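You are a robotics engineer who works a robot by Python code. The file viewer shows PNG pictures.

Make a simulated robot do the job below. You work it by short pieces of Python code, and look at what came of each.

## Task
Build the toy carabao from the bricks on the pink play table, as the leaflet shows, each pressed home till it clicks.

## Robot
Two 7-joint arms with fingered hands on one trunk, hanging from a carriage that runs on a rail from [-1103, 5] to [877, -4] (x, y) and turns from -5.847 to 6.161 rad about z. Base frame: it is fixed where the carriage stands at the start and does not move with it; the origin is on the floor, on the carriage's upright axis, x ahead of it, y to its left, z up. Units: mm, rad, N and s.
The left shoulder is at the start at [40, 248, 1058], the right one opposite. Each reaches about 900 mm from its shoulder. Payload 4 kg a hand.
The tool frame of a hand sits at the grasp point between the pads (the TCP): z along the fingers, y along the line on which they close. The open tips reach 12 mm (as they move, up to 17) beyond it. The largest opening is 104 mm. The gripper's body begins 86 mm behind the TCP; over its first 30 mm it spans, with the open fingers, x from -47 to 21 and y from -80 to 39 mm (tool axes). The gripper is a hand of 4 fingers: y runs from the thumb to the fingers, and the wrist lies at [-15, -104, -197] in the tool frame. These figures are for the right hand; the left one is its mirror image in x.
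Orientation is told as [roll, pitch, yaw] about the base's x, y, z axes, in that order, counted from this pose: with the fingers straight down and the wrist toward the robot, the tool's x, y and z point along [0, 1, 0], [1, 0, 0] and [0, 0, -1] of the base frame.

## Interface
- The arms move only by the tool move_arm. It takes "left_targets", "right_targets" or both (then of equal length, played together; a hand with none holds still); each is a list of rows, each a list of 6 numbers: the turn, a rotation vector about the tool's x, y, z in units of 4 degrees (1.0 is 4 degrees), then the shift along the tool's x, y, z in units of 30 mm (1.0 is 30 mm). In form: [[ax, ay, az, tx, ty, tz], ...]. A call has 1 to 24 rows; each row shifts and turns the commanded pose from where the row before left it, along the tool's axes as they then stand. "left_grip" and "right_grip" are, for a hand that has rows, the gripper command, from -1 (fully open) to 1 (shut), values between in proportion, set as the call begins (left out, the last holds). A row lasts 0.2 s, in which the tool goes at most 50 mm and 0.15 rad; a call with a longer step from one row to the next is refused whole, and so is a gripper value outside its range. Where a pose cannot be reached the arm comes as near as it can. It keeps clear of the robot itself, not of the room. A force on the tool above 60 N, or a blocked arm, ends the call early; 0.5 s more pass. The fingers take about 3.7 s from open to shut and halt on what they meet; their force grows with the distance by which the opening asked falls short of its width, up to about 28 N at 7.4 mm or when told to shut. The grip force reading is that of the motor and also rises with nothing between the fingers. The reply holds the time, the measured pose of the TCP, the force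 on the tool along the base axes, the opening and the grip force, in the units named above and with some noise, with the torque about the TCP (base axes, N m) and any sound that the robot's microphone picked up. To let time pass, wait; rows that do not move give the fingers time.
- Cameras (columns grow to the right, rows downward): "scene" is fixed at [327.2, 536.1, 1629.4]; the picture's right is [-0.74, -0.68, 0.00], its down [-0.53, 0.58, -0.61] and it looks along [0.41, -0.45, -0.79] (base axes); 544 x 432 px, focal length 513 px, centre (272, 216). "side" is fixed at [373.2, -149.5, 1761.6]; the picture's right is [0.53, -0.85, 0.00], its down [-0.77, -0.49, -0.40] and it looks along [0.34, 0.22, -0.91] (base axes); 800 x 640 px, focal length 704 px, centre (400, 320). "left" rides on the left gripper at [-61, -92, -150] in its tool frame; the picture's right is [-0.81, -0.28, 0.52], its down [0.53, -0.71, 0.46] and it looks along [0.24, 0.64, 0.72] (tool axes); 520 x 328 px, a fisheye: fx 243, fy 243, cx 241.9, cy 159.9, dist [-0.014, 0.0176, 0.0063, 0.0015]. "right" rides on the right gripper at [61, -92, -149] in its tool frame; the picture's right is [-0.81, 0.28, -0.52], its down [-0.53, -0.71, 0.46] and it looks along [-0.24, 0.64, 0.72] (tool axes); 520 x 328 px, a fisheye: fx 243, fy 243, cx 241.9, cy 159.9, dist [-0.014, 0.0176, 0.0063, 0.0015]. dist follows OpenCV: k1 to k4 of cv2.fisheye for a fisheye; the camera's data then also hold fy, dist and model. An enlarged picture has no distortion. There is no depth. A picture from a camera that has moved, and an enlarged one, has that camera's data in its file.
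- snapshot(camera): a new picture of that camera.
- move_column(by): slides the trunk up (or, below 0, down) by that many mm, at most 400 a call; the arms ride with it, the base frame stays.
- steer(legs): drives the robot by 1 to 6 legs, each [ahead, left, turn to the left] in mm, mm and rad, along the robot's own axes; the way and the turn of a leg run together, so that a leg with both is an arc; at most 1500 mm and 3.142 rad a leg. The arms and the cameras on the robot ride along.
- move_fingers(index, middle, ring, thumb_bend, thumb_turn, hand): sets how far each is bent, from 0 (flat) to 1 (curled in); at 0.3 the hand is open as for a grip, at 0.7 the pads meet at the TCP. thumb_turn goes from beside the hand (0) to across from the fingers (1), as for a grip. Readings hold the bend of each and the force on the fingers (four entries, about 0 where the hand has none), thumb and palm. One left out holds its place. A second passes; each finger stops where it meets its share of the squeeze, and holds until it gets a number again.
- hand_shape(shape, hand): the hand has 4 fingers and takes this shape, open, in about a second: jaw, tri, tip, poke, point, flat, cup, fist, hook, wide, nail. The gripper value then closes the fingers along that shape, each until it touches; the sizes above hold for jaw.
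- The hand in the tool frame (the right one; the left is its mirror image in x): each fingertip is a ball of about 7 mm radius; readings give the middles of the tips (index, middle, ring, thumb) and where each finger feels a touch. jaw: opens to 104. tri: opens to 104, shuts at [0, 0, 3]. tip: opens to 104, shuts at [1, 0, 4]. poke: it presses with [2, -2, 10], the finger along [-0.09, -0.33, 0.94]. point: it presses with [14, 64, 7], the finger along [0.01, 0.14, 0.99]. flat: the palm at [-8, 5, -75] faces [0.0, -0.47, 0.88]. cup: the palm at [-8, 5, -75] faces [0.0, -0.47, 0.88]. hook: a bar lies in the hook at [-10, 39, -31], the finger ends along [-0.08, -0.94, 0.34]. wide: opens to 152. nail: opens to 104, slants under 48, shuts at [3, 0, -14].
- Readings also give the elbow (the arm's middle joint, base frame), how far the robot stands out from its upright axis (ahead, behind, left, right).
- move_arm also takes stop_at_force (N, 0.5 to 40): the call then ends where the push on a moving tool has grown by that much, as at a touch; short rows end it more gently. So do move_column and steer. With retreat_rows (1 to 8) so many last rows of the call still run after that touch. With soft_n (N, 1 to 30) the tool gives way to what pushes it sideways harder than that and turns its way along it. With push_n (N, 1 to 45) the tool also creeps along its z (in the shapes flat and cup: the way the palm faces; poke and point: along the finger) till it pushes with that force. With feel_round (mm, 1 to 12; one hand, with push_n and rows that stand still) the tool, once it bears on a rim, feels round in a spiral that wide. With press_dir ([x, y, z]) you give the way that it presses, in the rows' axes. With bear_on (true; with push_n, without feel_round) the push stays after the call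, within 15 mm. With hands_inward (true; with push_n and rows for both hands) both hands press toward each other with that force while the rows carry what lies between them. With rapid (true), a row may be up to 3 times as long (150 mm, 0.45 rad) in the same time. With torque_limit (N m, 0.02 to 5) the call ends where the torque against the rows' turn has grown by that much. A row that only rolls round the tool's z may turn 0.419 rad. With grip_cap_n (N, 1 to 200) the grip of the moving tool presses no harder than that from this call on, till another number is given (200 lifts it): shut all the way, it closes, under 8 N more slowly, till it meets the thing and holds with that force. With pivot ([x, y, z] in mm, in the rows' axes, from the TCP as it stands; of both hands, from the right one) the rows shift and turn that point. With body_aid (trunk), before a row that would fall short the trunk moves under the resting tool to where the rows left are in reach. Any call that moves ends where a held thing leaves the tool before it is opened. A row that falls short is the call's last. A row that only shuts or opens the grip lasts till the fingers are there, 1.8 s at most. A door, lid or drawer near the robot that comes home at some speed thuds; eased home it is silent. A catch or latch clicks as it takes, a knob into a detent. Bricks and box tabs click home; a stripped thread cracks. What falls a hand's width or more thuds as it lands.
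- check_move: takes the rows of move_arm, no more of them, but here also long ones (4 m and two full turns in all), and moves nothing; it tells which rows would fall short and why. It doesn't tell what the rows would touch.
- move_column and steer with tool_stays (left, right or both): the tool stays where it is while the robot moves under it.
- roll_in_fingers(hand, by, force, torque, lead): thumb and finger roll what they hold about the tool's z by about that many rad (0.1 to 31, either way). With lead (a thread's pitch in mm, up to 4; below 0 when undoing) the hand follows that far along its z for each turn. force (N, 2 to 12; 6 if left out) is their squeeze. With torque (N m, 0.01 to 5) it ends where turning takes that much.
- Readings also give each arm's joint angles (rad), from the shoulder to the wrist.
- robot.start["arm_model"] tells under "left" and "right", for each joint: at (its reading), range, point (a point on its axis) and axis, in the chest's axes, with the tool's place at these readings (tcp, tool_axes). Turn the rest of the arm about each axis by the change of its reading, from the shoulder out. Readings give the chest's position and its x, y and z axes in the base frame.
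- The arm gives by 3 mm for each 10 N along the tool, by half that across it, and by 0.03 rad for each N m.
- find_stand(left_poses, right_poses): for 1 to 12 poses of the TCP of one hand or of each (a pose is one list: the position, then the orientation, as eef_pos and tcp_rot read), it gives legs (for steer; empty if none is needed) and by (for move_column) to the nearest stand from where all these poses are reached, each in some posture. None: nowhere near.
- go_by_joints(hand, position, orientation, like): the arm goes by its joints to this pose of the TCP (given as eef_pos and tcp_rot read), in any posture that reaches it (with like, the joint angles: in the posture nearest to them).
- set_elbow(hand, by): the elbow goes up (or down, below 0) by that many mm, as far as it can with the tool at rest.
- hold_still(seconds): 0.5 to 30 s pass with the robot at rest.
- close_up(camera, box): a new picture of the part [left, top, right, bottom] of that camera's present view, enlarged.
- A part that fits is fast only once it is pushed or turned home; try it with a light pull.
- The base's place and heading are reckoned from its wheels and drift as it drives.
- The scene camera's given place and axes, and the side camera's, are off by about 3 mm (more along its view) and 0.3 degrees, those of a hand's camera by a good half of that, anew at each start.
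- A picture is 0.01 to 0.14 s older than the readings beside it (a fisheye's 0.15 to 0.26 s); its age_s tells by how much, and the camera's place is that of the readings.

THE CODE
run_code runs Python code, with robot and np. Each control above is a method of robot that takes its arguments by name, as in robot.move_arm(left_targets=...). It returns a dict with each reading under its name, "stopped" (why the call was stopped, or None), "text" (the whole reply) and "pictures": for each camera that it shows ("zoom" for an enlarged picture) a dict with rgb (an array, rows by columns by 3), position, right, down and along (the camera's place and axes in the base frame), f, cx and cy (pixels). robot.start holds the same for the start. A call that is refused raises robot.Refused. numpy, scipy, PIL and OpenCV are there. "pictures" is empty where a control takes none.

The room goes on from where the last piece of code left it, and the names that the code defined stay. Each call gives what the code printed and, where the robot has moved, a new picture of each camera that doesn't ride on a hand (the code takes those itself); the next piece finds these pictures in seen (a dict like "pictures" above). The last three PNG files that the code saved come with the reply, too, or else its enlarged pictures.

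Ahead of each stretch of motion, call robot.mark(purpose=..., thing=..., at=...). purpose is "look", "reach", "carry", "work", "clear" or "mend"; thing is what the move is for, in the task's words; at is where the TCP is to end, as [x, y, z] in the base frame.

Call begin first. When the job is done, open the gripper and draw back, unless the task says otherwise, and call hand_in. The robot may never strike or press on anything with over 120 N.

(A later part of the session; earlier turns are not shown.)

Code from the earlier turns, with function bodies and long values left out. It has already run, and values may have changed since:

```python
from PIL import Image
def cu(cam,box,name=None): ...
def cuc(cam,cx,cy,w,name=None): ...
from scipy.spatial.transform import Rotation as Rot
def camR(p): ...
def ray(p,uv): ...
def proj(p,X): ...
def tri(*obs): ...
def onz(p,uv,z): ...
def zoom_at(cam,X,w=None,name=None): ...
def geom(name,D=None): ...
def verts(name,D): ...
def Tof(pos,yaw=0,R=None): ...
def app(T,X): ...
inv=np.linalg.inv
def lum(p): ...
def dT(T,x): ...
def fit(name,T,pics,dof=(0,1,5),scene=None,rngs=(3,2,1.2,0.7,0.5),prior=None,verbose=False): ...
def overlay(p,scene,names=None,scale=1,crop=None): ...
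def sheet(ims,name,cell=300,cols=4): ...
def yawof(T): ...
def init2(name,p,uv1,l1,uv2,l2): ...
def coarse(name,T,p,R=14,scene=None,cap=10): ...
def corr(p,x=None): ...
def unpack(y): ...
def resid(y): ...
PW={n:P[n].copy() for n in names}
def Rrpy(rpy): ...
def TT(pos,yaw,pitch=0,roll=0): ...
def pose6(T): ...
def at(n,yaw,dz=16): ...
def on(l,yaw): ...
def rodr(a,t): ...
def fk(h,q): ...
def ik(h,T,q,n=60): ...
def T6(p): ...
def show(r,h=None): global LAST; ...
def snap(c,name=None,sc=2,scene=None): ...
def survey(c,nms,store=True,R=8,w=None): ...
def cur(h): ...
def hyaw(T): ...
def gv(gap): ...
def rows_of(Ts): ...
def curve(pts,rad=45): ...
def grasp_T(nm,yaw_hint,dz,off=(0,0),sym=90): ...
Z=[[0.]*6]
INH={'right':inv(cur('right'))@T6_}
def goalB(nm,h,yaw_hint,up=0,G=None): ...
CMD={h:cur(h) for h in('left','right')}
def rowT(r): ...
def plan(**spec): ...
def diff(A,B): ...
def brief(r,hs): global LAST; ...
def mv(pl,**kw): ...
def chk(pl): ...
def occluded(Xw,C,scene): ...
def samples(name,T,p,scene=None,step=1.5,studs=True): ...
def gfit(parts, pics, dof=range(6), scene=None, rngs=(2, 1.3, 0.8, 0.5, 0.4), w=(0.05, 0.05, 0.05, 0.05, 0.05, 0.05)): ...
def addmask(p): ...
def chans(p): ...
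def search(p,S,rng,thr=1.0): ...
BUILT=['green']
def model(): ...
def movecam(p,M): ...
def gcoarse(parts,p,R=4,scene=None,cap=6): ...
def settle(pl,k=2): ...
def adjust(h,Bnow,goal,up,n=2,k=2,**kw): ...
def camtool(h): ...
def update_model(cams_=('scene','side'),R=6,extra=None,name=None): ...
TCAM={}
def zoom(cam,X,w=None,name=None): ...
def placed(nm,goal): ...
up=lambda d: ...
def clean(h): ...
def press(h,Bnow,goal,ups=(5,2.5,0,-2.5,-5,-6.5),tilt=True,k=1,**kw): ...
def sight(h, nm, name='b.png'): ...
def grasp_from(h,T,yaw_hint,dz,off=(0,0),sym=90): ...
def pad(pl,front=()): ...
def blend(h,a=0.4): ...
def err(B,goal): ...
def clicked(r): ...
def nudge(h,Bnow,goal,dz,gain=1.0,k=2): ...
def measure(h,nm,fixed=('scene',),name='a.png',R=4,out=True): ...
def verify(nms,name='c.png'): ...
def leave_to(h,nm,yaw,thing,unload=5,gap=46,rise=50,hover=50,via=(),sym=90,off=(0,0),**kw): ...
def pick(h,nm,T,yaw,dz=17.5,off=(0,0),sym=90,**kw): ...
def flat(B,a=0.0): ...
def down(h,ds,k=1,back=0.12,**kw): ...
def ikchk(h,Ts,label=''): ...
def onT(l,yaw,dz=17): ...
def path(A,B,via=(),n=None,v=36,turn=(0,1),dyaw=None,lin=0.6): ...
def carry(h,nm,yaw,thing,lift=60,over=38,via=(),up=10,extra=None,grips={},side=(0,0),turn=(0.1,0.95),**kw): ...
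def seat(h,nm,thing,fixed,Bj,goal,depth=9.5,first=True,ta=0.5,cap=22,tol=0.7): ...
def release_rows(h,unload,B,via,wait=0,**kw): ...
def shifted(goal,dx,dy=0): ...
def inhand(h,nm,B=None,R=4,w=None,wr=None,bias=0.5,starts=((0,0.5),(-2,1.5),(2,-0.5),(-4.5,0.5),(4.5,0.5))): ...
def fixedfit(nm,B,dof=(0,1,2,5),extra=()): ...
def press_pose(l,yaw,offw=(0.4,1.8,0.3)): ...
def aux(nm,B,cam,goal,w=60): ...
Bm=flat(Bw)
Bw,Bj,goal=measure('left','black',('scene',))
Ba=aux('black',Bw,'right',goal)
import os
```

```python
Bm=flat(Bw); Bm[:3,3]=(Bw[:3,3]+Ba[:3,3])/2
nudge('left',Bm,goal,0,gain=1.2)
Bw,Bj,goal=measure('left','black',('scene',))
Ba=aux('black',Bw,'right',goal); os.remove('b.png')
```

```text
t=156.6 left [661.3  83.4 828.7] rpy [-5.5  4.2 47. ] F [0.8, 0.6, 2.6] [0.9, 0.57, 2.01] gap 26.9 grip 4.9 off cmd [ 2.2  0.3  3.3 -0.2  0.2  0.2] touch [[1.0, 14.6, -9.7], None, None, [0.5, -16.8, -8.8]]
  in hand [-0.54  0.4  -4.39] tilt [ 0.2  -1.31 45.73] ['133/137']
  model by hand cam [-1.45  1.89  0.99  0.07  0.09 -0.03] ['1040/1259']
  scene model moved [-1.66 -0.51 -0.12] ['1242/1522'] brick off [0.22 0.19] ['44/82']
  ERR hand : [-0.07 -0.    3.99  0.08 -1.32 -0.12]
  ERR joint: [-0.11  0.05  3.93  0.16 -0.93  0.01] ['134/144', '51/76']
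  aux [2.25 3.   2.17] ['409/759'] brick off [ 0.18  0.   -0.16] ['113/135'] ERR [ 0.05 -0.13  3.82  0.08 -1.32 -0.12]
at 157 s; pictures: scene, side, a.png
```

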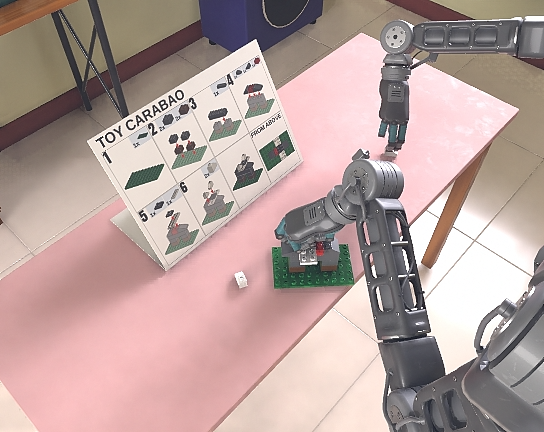

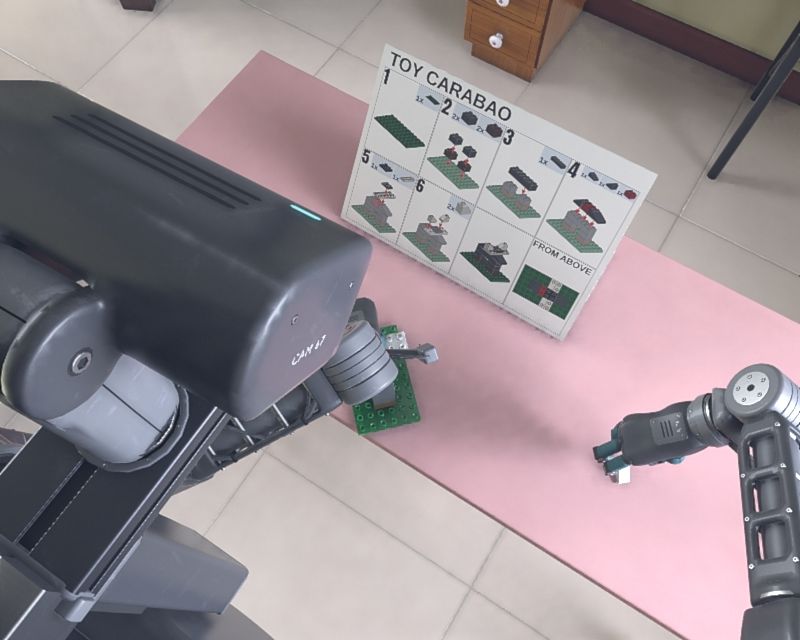

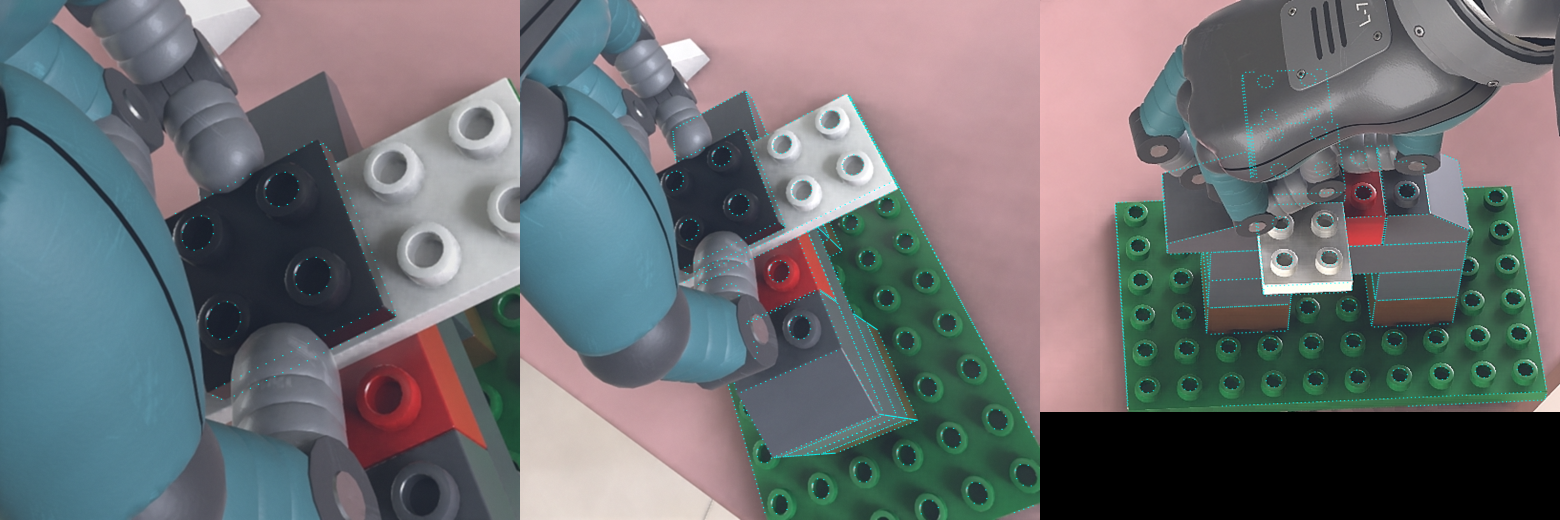

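```python
def about(T,c,rv): return Tof(c)@Tof([0,0,0],R=Rot.from_rotvec(np.radians(rv)).as_matrix())@Tof(-np.array(c))@T
c=app(CMD['left'],[-1,0,-8]); Rm=PW['green'][:3,:3]
Ts=[CMD['left']]+[Tof([0,0,-d])@about(CMD['left'],c,Rm@np.array([3.3,-2,0])*f) for d,f in((1.5,0.5),(4,1),(7,1),(10,1))]
r=mv(settle({'left_targets':rows_of(Ts)},2),grip_cap_n=15); print(r['left_fingertips'],r['left_finger forces'])
Bw,Bj,goal=measure('left','black',('scene',))
Ba=aux('black',Bw,'right',goal)
```

```text
t=157.9 left [661.   82.1 823.1] rpy [-2.5  2.2 47.2] F [-2.7, -0.8, 13.4] [-2.93, -0.68, 14.11] gap 27.3 grip 14.7 off cmd [ 2.  -1.5  7.6 -0.4  0.   0.2] touch [[2.1, 15.4, -9.2], None, None, [1.7, -15.5, -10.1]]
   >> None ['heard: click']
[[-2.6, 20.3, -13.6], [8.3, -2.2, -58.0], [25.6, -4.0, -64.5], [0.1, -21.6, -15.6]] [17.4, 0.0, 0.0, 0.0, 21.9, 0.1]
  in hand [-0.18  0.68 -5.39] tilt [ 0.43 -1.34 45.41] ['124/131']
  model by hand cam [-0.47  1.13  0.09  0.03  0.25 -0.  ] ['989/1210']
  scene model moved [ 0.2   0.02 -0.05] ['1338/1546'] brick off [ 0.11 -0.55] ['50/86']
  ERR hand : [ 0.1   0.04  0.31  0.23 -1.5  -0.33]
  ERR joint: [-0.23 -0.06  0.72  0.22 -1.06 -0.23] ['120/133', '47/88']
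  aux [2.51 4.11 1.38] ['470/766'] brick off [ 0.29  0.   -0.02] ['81/124'] ERR [ 0.3  -0.17  0.29  0.23 -1.5  -0.33]
at 158 s; pictures: scene, side, a.png, b.png
```

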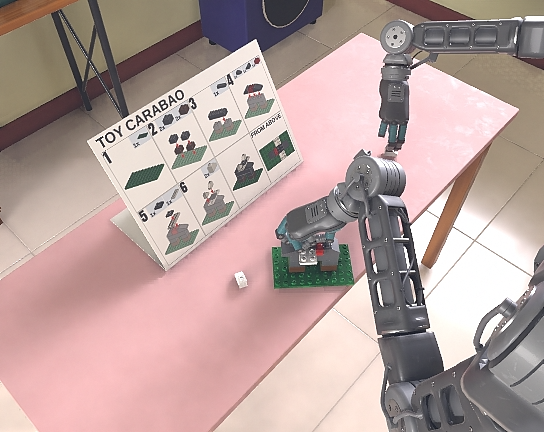

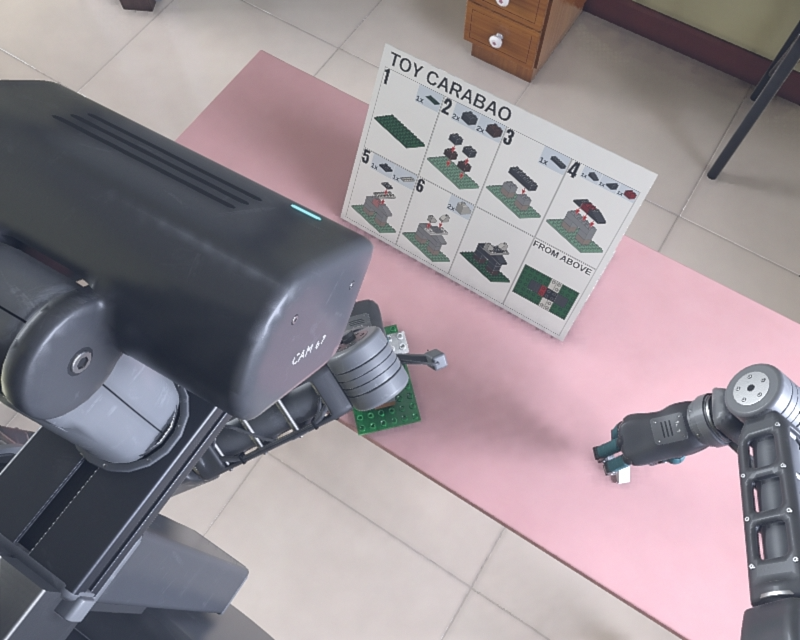

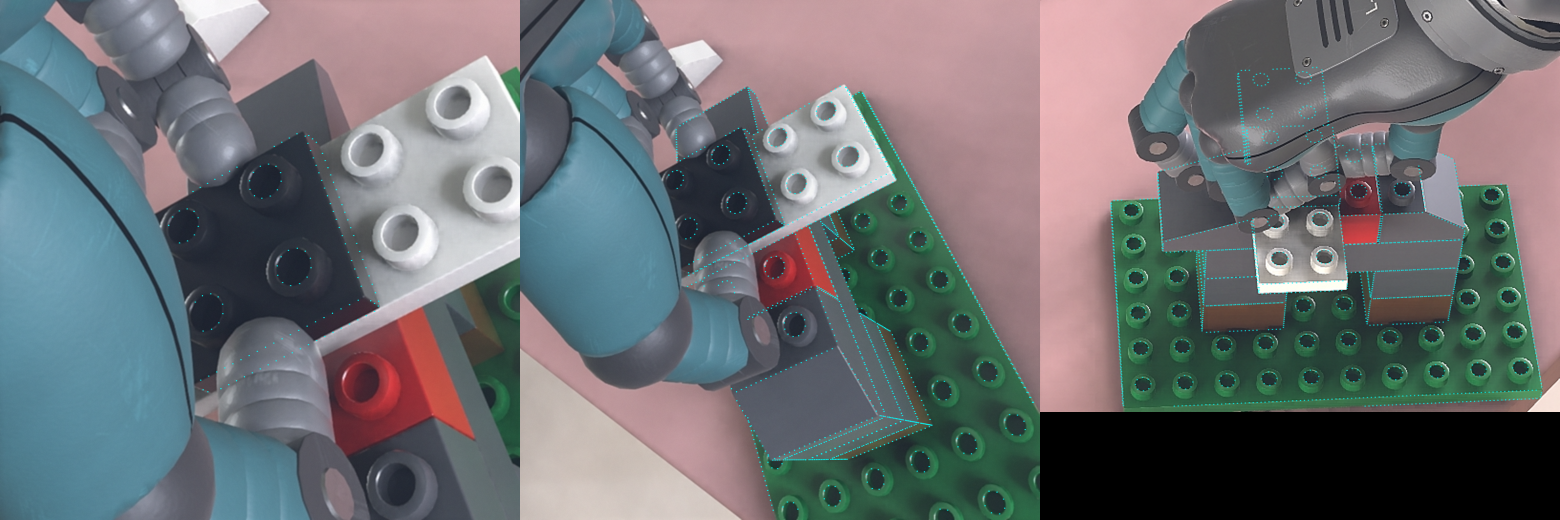

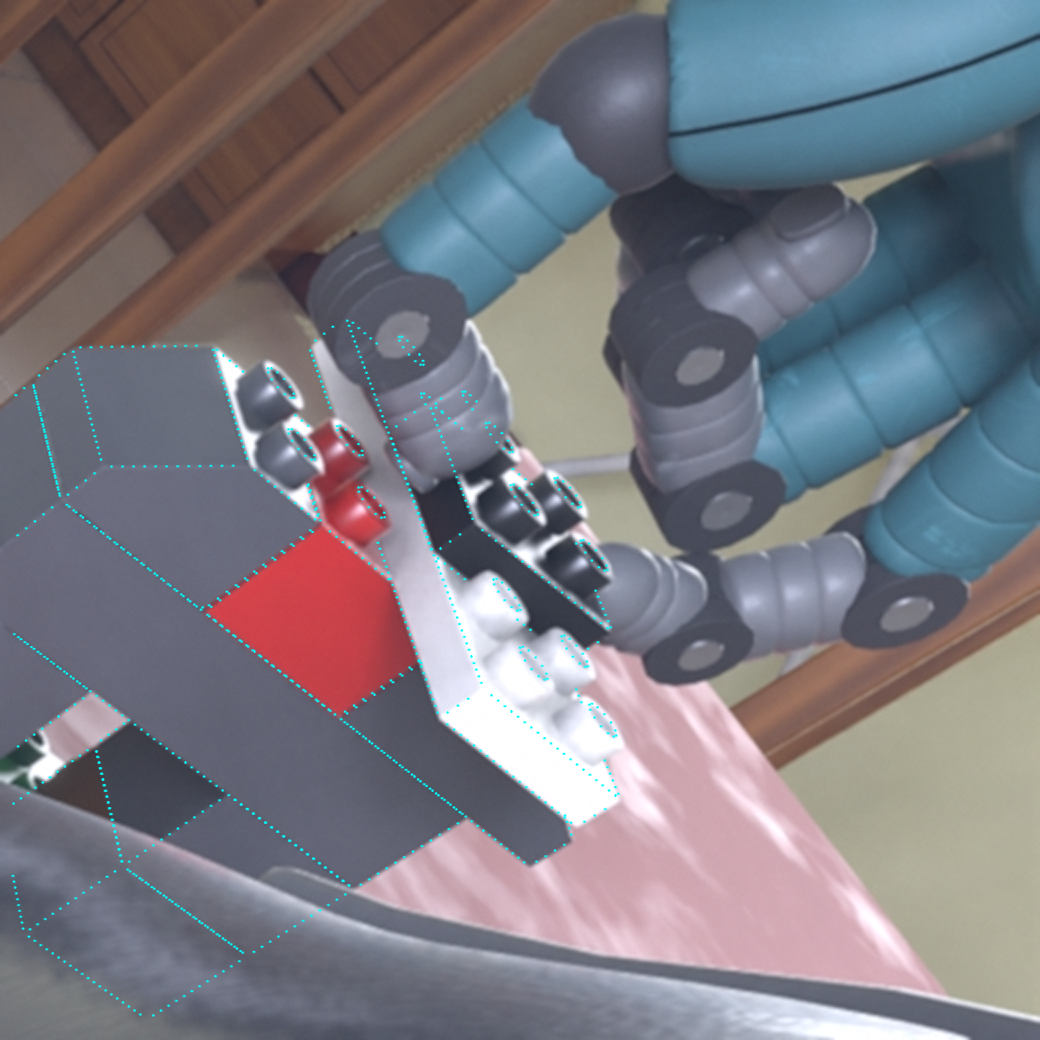

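```python
placed('black',goal)
robot.mark(purpose='clear',thing='black 2x2 plate',at=(cur('left')[:3,3]+[5,10,48]).tolist())
A=TT(cur('left')[:3,3]+[5,10,48],48)
r=mv({'left_targets':release_rows('left',6.5,A,[CMD['left'][:3,3]+[0,0,30]],n=4)},left_grip=gv(70)); blend('left')
robot.mark(purpose='reach',thing='white 1x2 slope, left horn',at=(PW['wsL'][:3,3]+[0,0,19]).tolist())
robot.hand_shape(shape='tip',hand='left'); brief(robot.hand_shape(shape='tip',hand='right'),['left','right'])
TL=grasp_T('wsL',64,48,off=(-2,0),sym=180)
pl_=plan(left=dict(B=TL,via=[[715,170,872],TL[:3,3]+[0,0,40]],v=26),right=dict(B=CMD['right']))
if chk(pl_):
    r=mv(settle(pl_),left_grip=gv(30),right_grip=gv(30)); blend('left'); blend('right'); print(r['left_fingertips'],r['right_fingertips'])
    Tg=sight('left','wsL')
    Image.fromarray(zoom('right',app(PW['green'],[16,0,85]),60)['rgb']).save('a.png')
```

```text
t=159.5 left [669.3  90.6 870.8] rpy [ 0.   0.2 48.4] F [0.4, -1.0, 0.4]  gap 71.0 grip 0.1 off cmd [ 3.3 -1.5 -0.3 -0.2  0.2  0.4] touch 
t=161.3 left [669.   90.4 870.5] rpy [ 0.   0.2 48.4] F [0.4, -0.3, -0.6]  gap 94.8 grip 0.0 off cmd [ 1.7 -1.1 -0.5 -0.2  0.2  0.4] touch 
t=161.3 right [ 724.2 -301.6  787.7] rpy [  0.1   0.1 127. ] F [0.7, 0.2, -0.5]  gap 96.2 grip 0.0 off cmd [ 2.7  1.4 -0.  -0.1 -0.   0.3] touch 
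t=163.9 left [731.5 193.6 787.4] rpy [ 0.3  0.2 63.8] F [0.5, -0.5, 0.9] [0.45, 0.28, -0.13] gap 30.3 grip 0.0 off cmd [ 0.2  0.4  0.9 -0.   0.4  0.1] touch 
t=163.9 right [ 724.2 -301.6  787.6] rpy [  0.1   0.1 127. ] F [0.1, -0.1, 0.3] [0.34, 0.07, 0.08] gap 29.9 grip 0.1 off cmd [ 2.7  1.4 -0.1 -0.1 -0.   0.3] touch 
[[0.0, 21.8, 4.3], [7.8, -4.3, -48.4], [24.8, -6.7, -54.8], [-0.1, -23.0, 2.5]] [[0.0, 22.3, 4.0], [-9.5, -3.9, -47.7], [-25.1, -7.2, -55.3], [0.5, -22.7, 3.4]]
sight wsL [-1.14  1.94  1.22  0.    0.   -0.21] ['100/110']
at 164 s; pictures: scene, side, b.png, a.png
```

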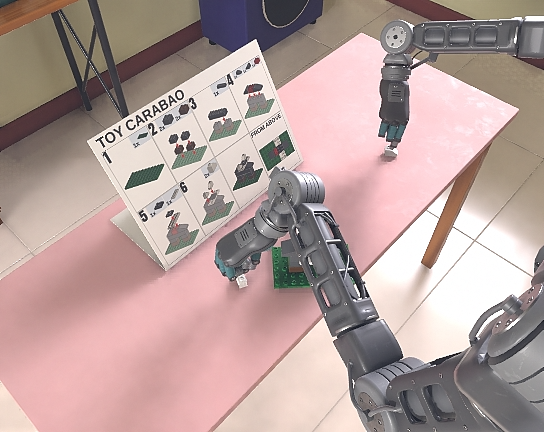

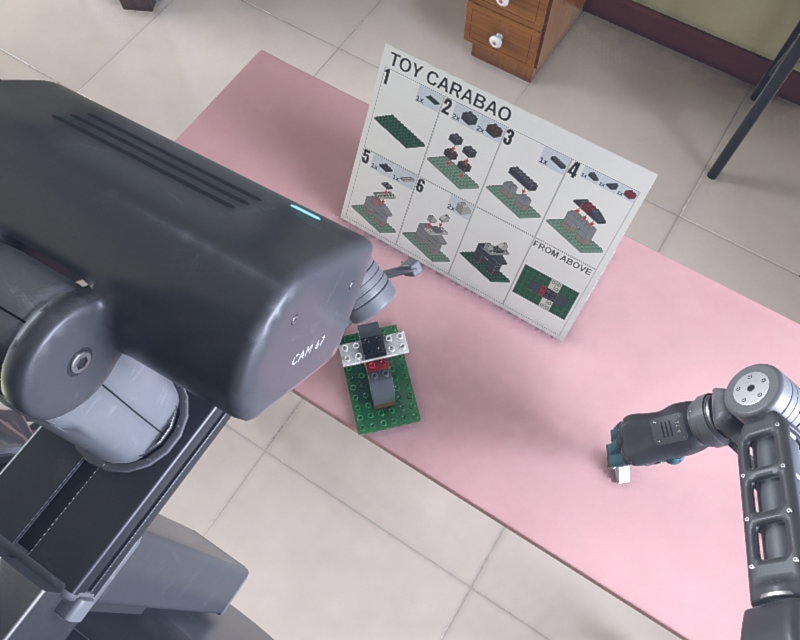

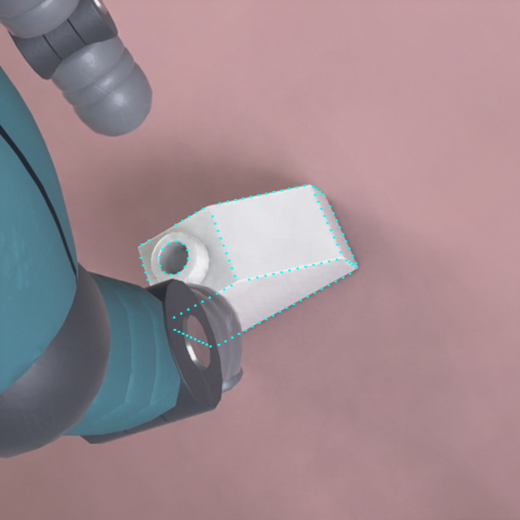

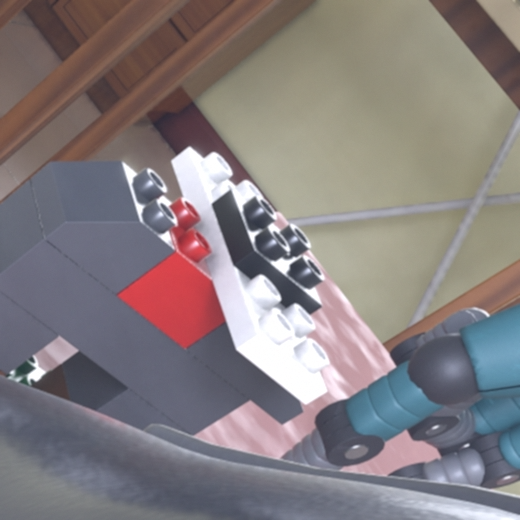

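```python
update_model(cams_=('side',))
GL=grasp_from('left',Tg,64,19.0,off=(-2,0),sym=180)
r=mv(settle({'left_targets':rows_of(path(CMD['left'],GL,n=4))}))
B,pb=inhand('left','wsL',B=Tg,w=90)
d=INH['left'][:3,3]-[-1.5,0.3,19.5]; print(d)
row=[0,0,0,*(np.where(np.abs(d)>1.0,d*0.8,0)/30)]
r=mv({'left_targets':[[float(v) for v in row]]+Z*5},left_grip=1,grip_cap_n=9); print(r['left_fingertips'],r['left_finger forces']); blend('left')
B,pb=inhand('left','wsL',B=B,w=90); Image.fromarray(overlay(pb,{'wsL':B})).save('a.png')
```

```text
model moved [ 0.08 -0.02 -0.03] ['1532/1798']
t=165.1 left [728.4 196.2 757.5] rpy [ 0.3  0.2 63.8] F [-0.3, -0.4, -0.8] [-0.15, 0.22, -0.06] gap 30.3 grip 0.1 off cmd [-1.7  1.2 -0.7 -0.   0.4  0.3] touch 
  in hand [-3.3   0.72 18.57] tilt [  0.58   0.2  -26.46] ['109/111']
[-1.8   0.42 -0.93]
t=166.8 left [729.5 194.8 756.5] rpy [ 0.3  0.2 63.8] F [-0.2, 0.1, 0.3] [-0.04, 0.16, 0.15] gap 9.8 grip 9.2 off cmd [-1.9  0.5 -1.7 -0.   0.4  0.3] touch [[-1.3, 7.2, 3.6], None, None, [0.8, -8.4, 2.9]]
[[-2.2, 12.2, 3.6], [8.0, -3.4, -53.6], [25.0, -7.1, -61.0], [-0.1, -13.9, 3.5]] [9.0, 0.1, 0.0, 0.1, 9.0, 0.0]
  in hand [-2.36 -0.02 17.36] tilt [ -0.25   0.48 -28.29] ['87/93']
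at 167 s; pictures: scene, side, a.png
```

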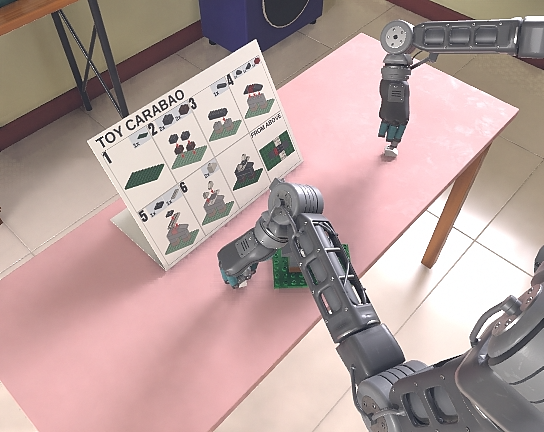

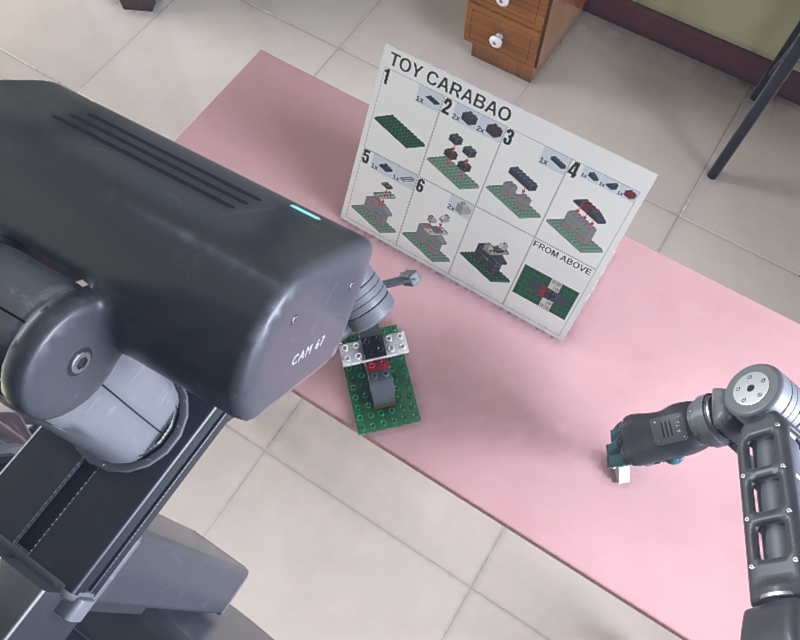

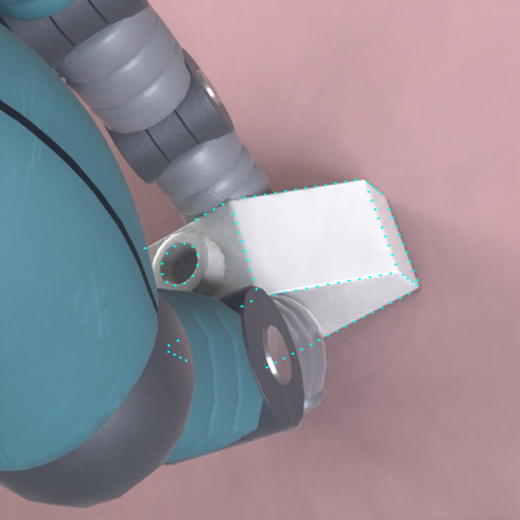

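```python
r=carry('left','wsL',46,'white 1x2 slope, left horn',lift=125,over=26,up=11,side=(1.5,4),v=32); print(r['left_fingertips'])
Bw,Bj,goal=measure('left','wsL',('scene',))
Ba=aux('wsL',Bj,'right',goal)
```

```text
t=169.5 left [629.2 104.2 859.9] rpy [ 0.1  0.3 48. ] F [0.3, -0.2, -0.2] [0.35, 0.45, -0.06] gap 9.8 grip 8.6 off cmd [-0.8  0.5  2.3 -0.2  0.3  0.2] touch [[-0.7, 7.1, 3.8], None, None, [-0.1, -7.3, 2.6]]
[[-2.2, 12.2, 3.6], [7.9, -2.1, -58.8], [25.6, -3.9, -65.9], [-0.1, -13.9, 3.5]]
  in hand [-2.39  0.96 19.11] tilt [ -0.36  -1.45 -45.21] ['82/88']
  model by hand cam [-0.99  1.46 -0.54 -0.14  0.09 -0.05] ['1297/1540']
  scene model moved [-0.05  0.02  0.  ] ['1319/1550'] brick off [ 0.25 -1.45] ['52/78']
  ERR hand : [ 1.6   3.08 13.26 -1.41  0.2  -0.84]
  ERR joint: [ 1.21  3.1  13.71 -0.75  0.36  0.3 ] ['80/91', '48/69']
  aux [3.14 2.76 1.7 ] ['544/793'] brick off [0.19 0.   0.15] ['86/109'] ERR [ 1.34  2.96 13.86 -0.75  0.36  0.3 ]
at 170 s; pictures: scene, side, a.png, b.png
```

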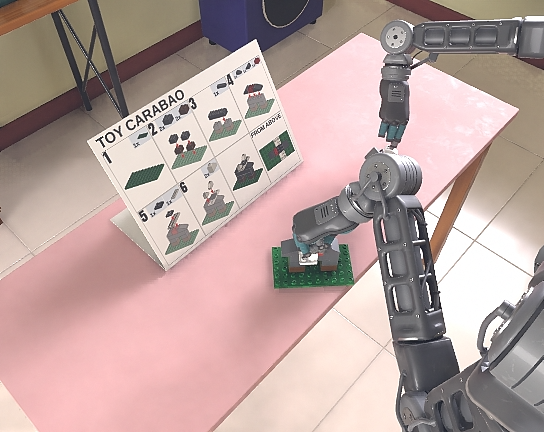

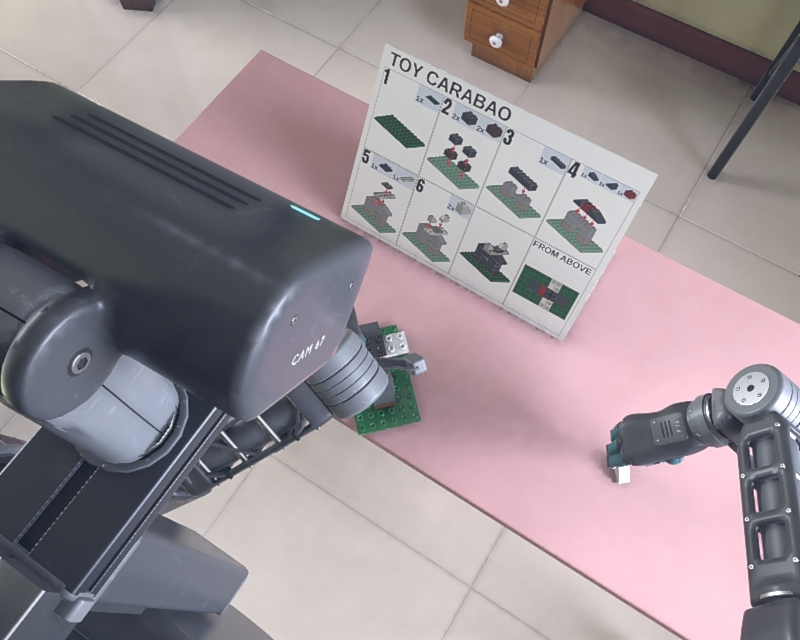

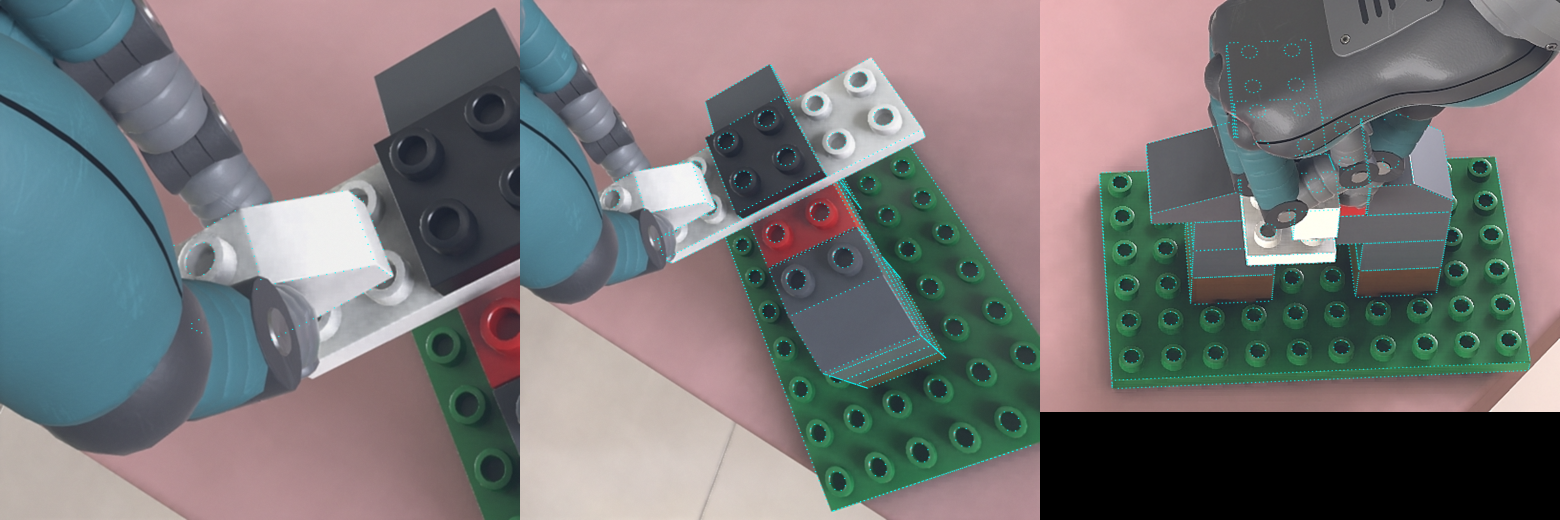

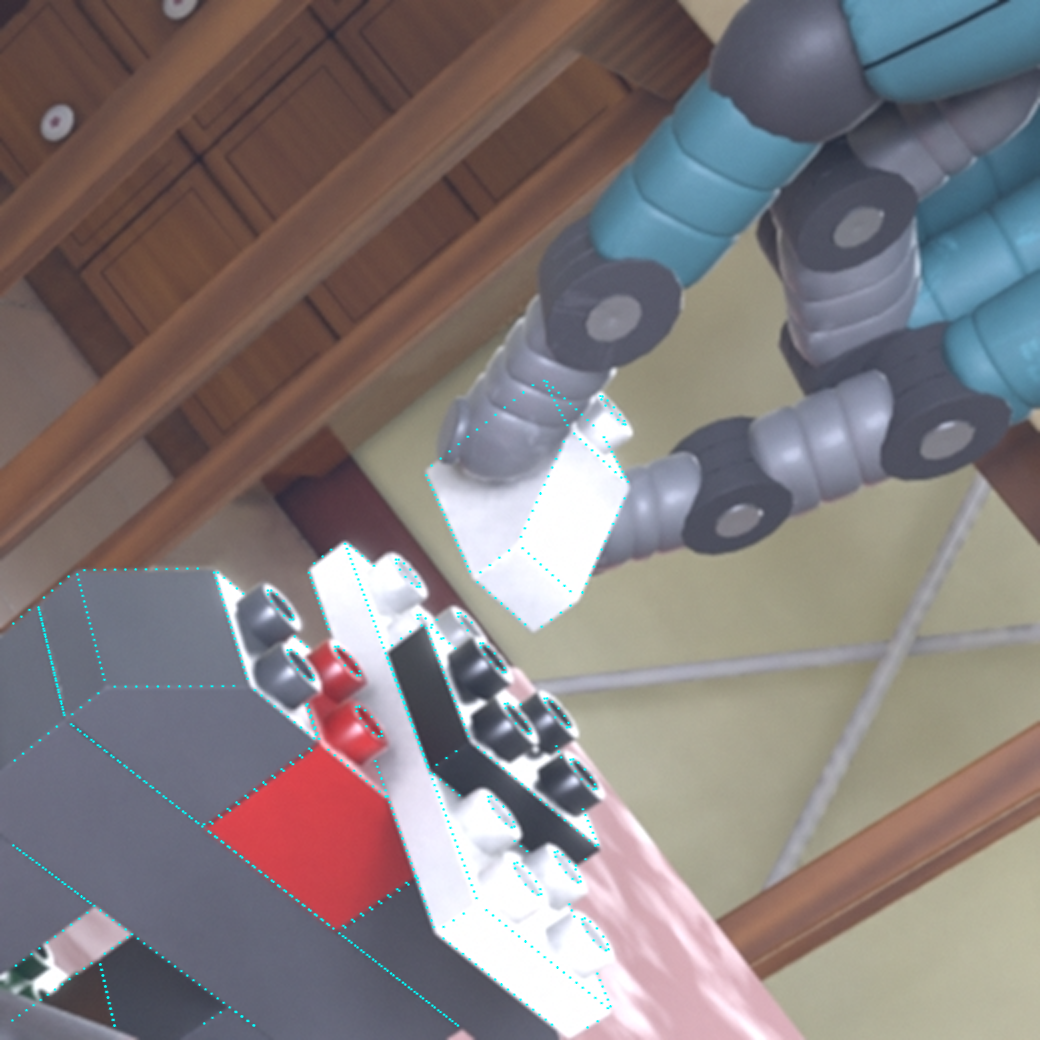

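```python
def auxpic(nm,B,cam,w=60):
    p=zoom(cam,app(PW['green'],[10,0,88]),w); Md={n:PW[n] for n in BUILT if n!='green'}; best=None
    for dz in(-1,0.5,2):
        for dx in(-1.5,0,1.5):
            M0=Tof([dx+0.8,1.5,dz]); M,x,i=gfit({n:M0@T for n,T in Md.items()},[p],dof=(0,1,2),rngs=(1.5,1,0.6),scene={nm:M0@B},w=(.1,.1,.1,1,1,1)); k=int(i[0].split('/')[0])
            if best is None or k>best[0]: best=(k,M@M0,i)
    return movecam(p,inv(best[1]))
def measure3(h,nm,others):
    B,pb=inhand(h,nm,w=90)
    pw=zoom(h,app(PW['green'],[5,0,60]),180); Md=model(); Z1=Tof([0,1,0.5]); M=gcoarse({n:Z1@T for n,T in Md.items()},pw,5,{nm:B})@Z1
    M1,x,i=gfit({n:M@T for n,T in Md.items()},[pw],rngs=(2.5,1.5,1,0.7,0.5),scene={nm:B},w=(.05,.05,.05,2,2,.05)); Gh=M1@M@PW['green']
    pf=[]
    for c in others:
        Bw=PW['green']@inv(Gh)@B
        if c in TCAM: pf.append(auxpic(nm,Bw,c)); continue
        p=zoom(c,app(PW['green'],[5,0,65])); M0=gcoarse(model(),p,4,{nm:Bw})
        Mc,x,i=gfit({n:M0@T for n,T in model().items()},[p],dof=(0,1,5),rngs=(2,1.2,0.5),scene={nm:M0@Bw}); Mc=Mc@M0
        print('  ',c,'model moved',diff(Mc@PW['green'],PW['green'])[[0,1,5]],i)
        if not pf:
            for n in BUILT: PW[n]=Mc@PW[n]
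        else: p=movecam(p,inv(Mc))
        pf.append(p)
    Md=model(); Mi=PW['green']@inv(Gh); Bw=Mi@B; goal=goalB(nm,h,hyaw(cur(h))); pics=[movecam(pb,Mi)]+pf
    d=Bw[:3,3]-pics[0]['position']; d/=np.linalg.norm(d); best=None
    for s in(0,-1.5,1.5,-3):
        B1=Tof(d*s)@Bw; M2,x,i=gfit({nm:B1},pics,rngs=(1.2,0.8,0.6,0.5),scene=Md,w=(.05,.05,.05,.1,.1,.1)); k=sum(int(a.split('/')[0]) for a in i)
        if best is None or k>best[0]: best=(k,M2@B1,i)
    Bj=best[1]; print('  ERR hand',err(Bw,goal),'joint',err(Bj,goal),best[2]); INH[h]=inv(cur(h))@inv(Mi)@Bj
    top={n:PW[n] for n in('white','black')}
    M3,x,i=gfit(top,[movecam(pw,Mi)]+pf,scene={**Md,nm:Bj},rngs=(1.5,1,0.6,0.5)); print('  white plate',err(M3@PW['white'],PW['white']),i)
    sheet([overlay(p,{**Md,nm:Bj},[nm,'white','black'],scale=2) for p in pics],'a.png',600,len(pics))
    return Bj,goal
adjust('left',flat(Ba),shifted(goal,0,1.3),5.8,n=2)
Bj,goal=measure3('left','wsL',('scene','right'))
```

```text
t=170.4 left [631.6 101.3 851.2] rpy [ 0.1  0.3 48. ] F [-0.7, 0.1, 0.0] [-0.28, -0.1, -0.26] gap 9.8 grip 8.7 off cmd [ 1.7 -0.5  0.8 -0.2  0.3  0.5] touch [[-0.6, 6.9, 3.6], None, None, [-0.1, -8.5, 3.3]]
  in hand [-2.66 -0.09 17.45] tilt [ -0.32  -0.25 -43.39] ['85/88']
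   scene model moved [-0.04  0.04 -0.  ] ['1100/1283']
  ERR hand [-0.55  0.16  6.29 -0.34  0.23  0.96] joint [-0.09  0.27  5.23 -1.15  0.79  0.28] ['84/91', '48/77', '63/90']
  white plate [ 0.08 -0.1   0.01  0.21 -0.1  -0.02] ['344/389', '122/149', '248/308']
at 170 s; pictures: scene, side, a.png
```

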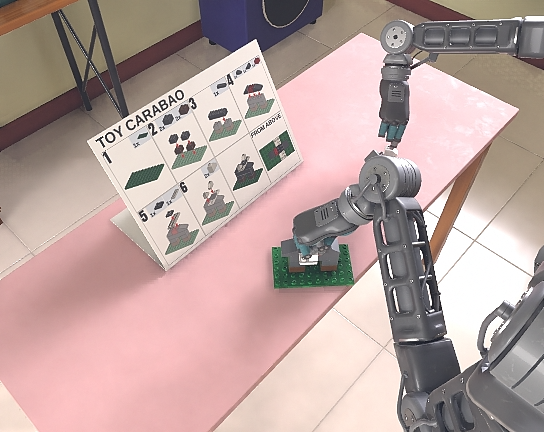

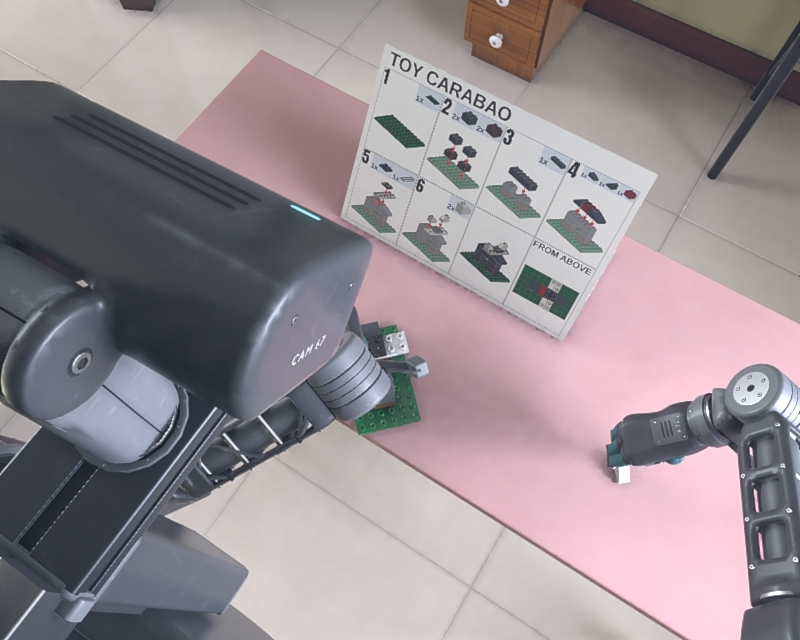

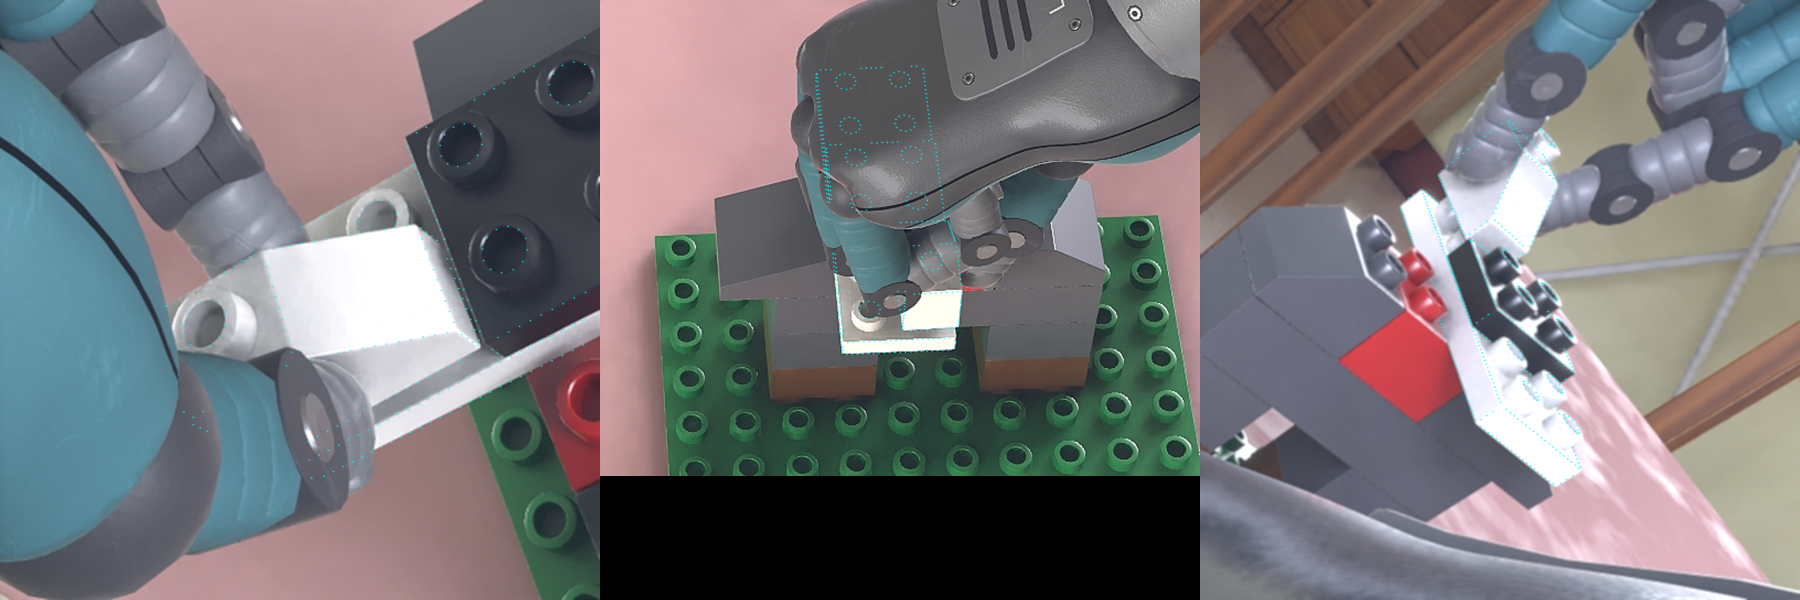

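```python
robot.mark(purpose='work',thing='white 1x2 slope, left horn',at=(cur('left')[:3,3]-[0,0,5]).tolist())
r=down('left',[2,4],k=2,back=0.05)
Bj,goal=measure3('left','wsL',('scene','right'))
```

```text
t=171.3 left [630.5 102.5 849.3] rpy [-0.1  0.3 48. ] F [-0.6, -0.3, 4.1] [-1.21, -0.25, 4.14] gap 10.1 grip 9.1 off cmd [ 0.7  0.9  2.9 -0.3  0.2  0.5] touch [[-0.1, 6.8, 3.9], None, None, [-0.5, -7.7, 3.0]]
   fingers [9.3, 0.0, 0.1, 0.1, 10.0, 0.1] torque [0.01, 0.03, -0.03]
  in hand [-2.31 -0.56 16.39] tilt [ -0.52   0.6  -43.21] ['78/86']
   scene model moved [-0.01 -0.05  0.03] ['1065/1270']
  ERR hand [-0.64 -0.04  4.35  0.57  0.41  1.14] joint [ 0.03 -0.08  3.07 -0.7   0.89 -0.4 ] ['75/82', '61/77', '67/83']
  white plate [ 0.08 -0.08  0.    0.15 -0.11 -0.03] ['347/387', '105/136', '237/290']
at 171 s; pictures: scene, side, a.png
```

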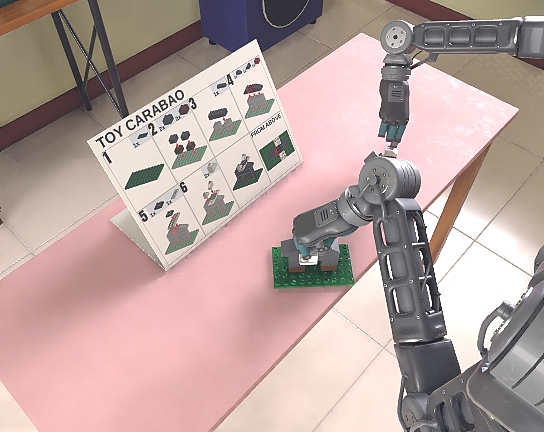

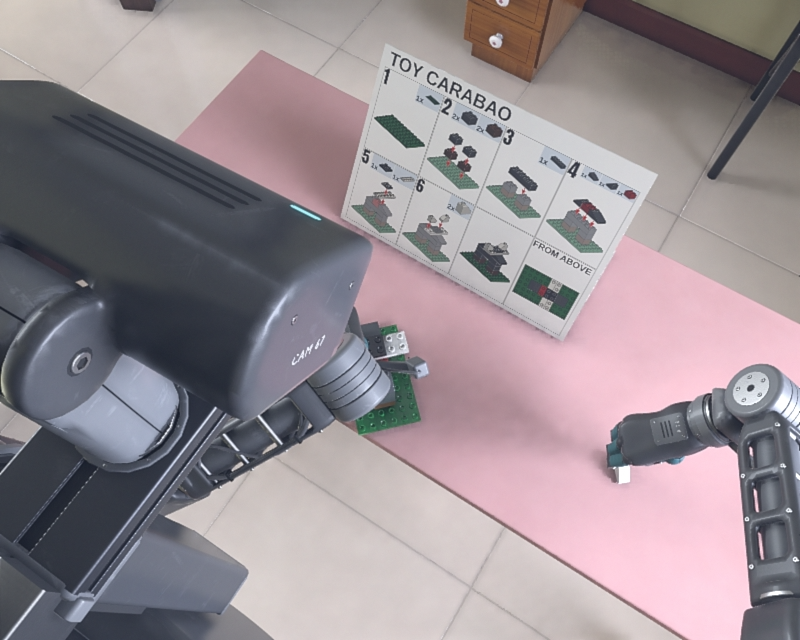

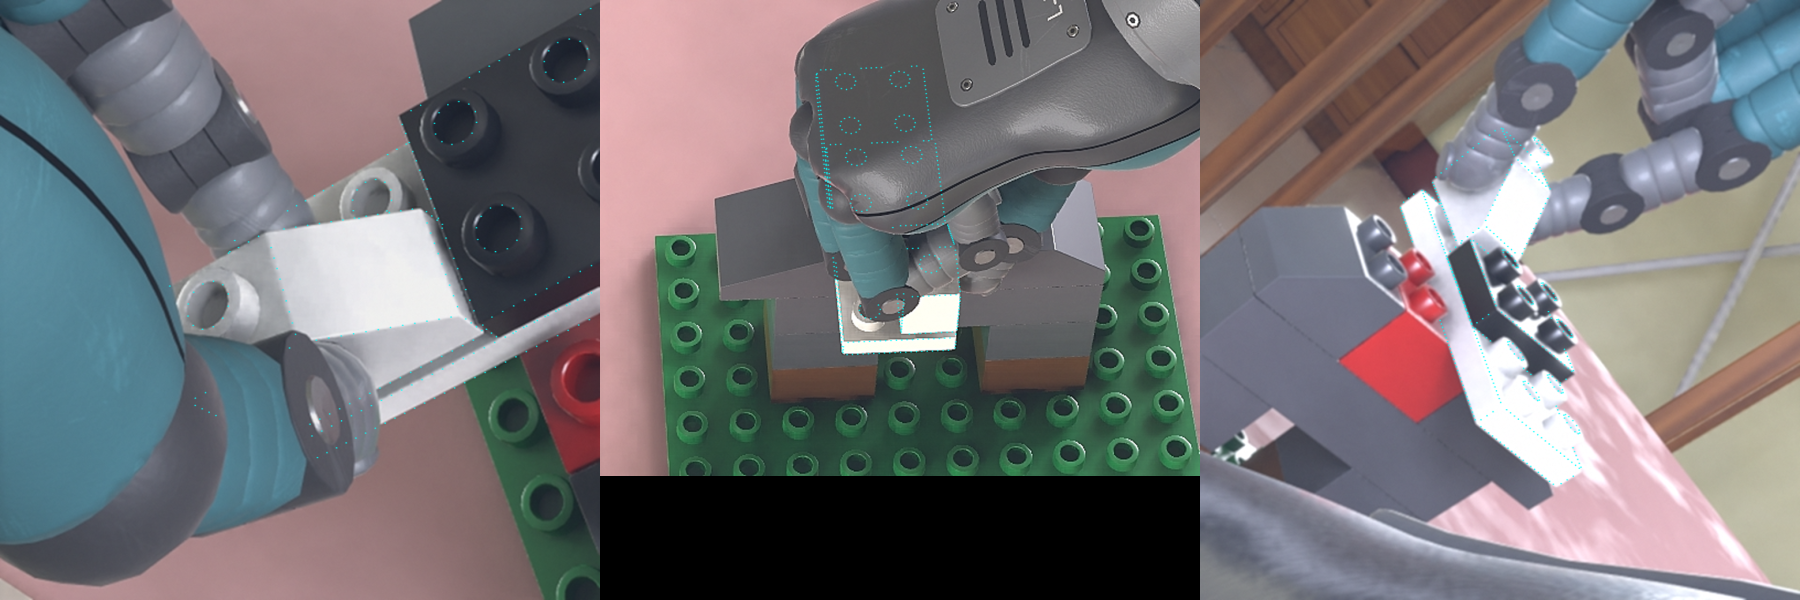

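```python
r=down('left',[1.6,3.2,4.7],k=2,back=0.15,grip_cap_n=13)
Bj,goal=measure3('left','wsL',('scene','right'))
```

```text
t=172.4 left [630.8 101.  845.1] rpy [-0.1  0.1 48. ] F [-1.4, 0.9, 6.8] [-1.19, 0.82, 8.02] gap 9.8 grip 13.3 off cmd [ 1.5 -0.1  3.4 -0.1 -0.   0.5] touch [[-0.1, 7.7, 5.4], None, None, [-0.8, -8.1, 3.5]]
   >> None ['heard: click']
   fingers [14.4, 0.0, 0.0, 0.0, 13.9, 0.0] torque [0.03, 0.01, 0.0]
  in hand [-2.4  -0.17 16.42] tilt [ -1.22  -0.36 -44.33] ['79/83']
   scene model moved [ 0.01 -0.    0.01] ['1048/1235']
  ERR hand [-0.58 -0.35  1.09 -0.41  1.27  0.02] joint [ 0.08  0.25 -0.02  0.88  1.15  0.33] ['68/82', '63/79', '61/94']
  white plate [ 0.09 -0.08 -0.01  0.05 -0.04 -0.03] ['341/382', '103/132', '239/302']
at 172 s; pictures: scene, side, a.png
```

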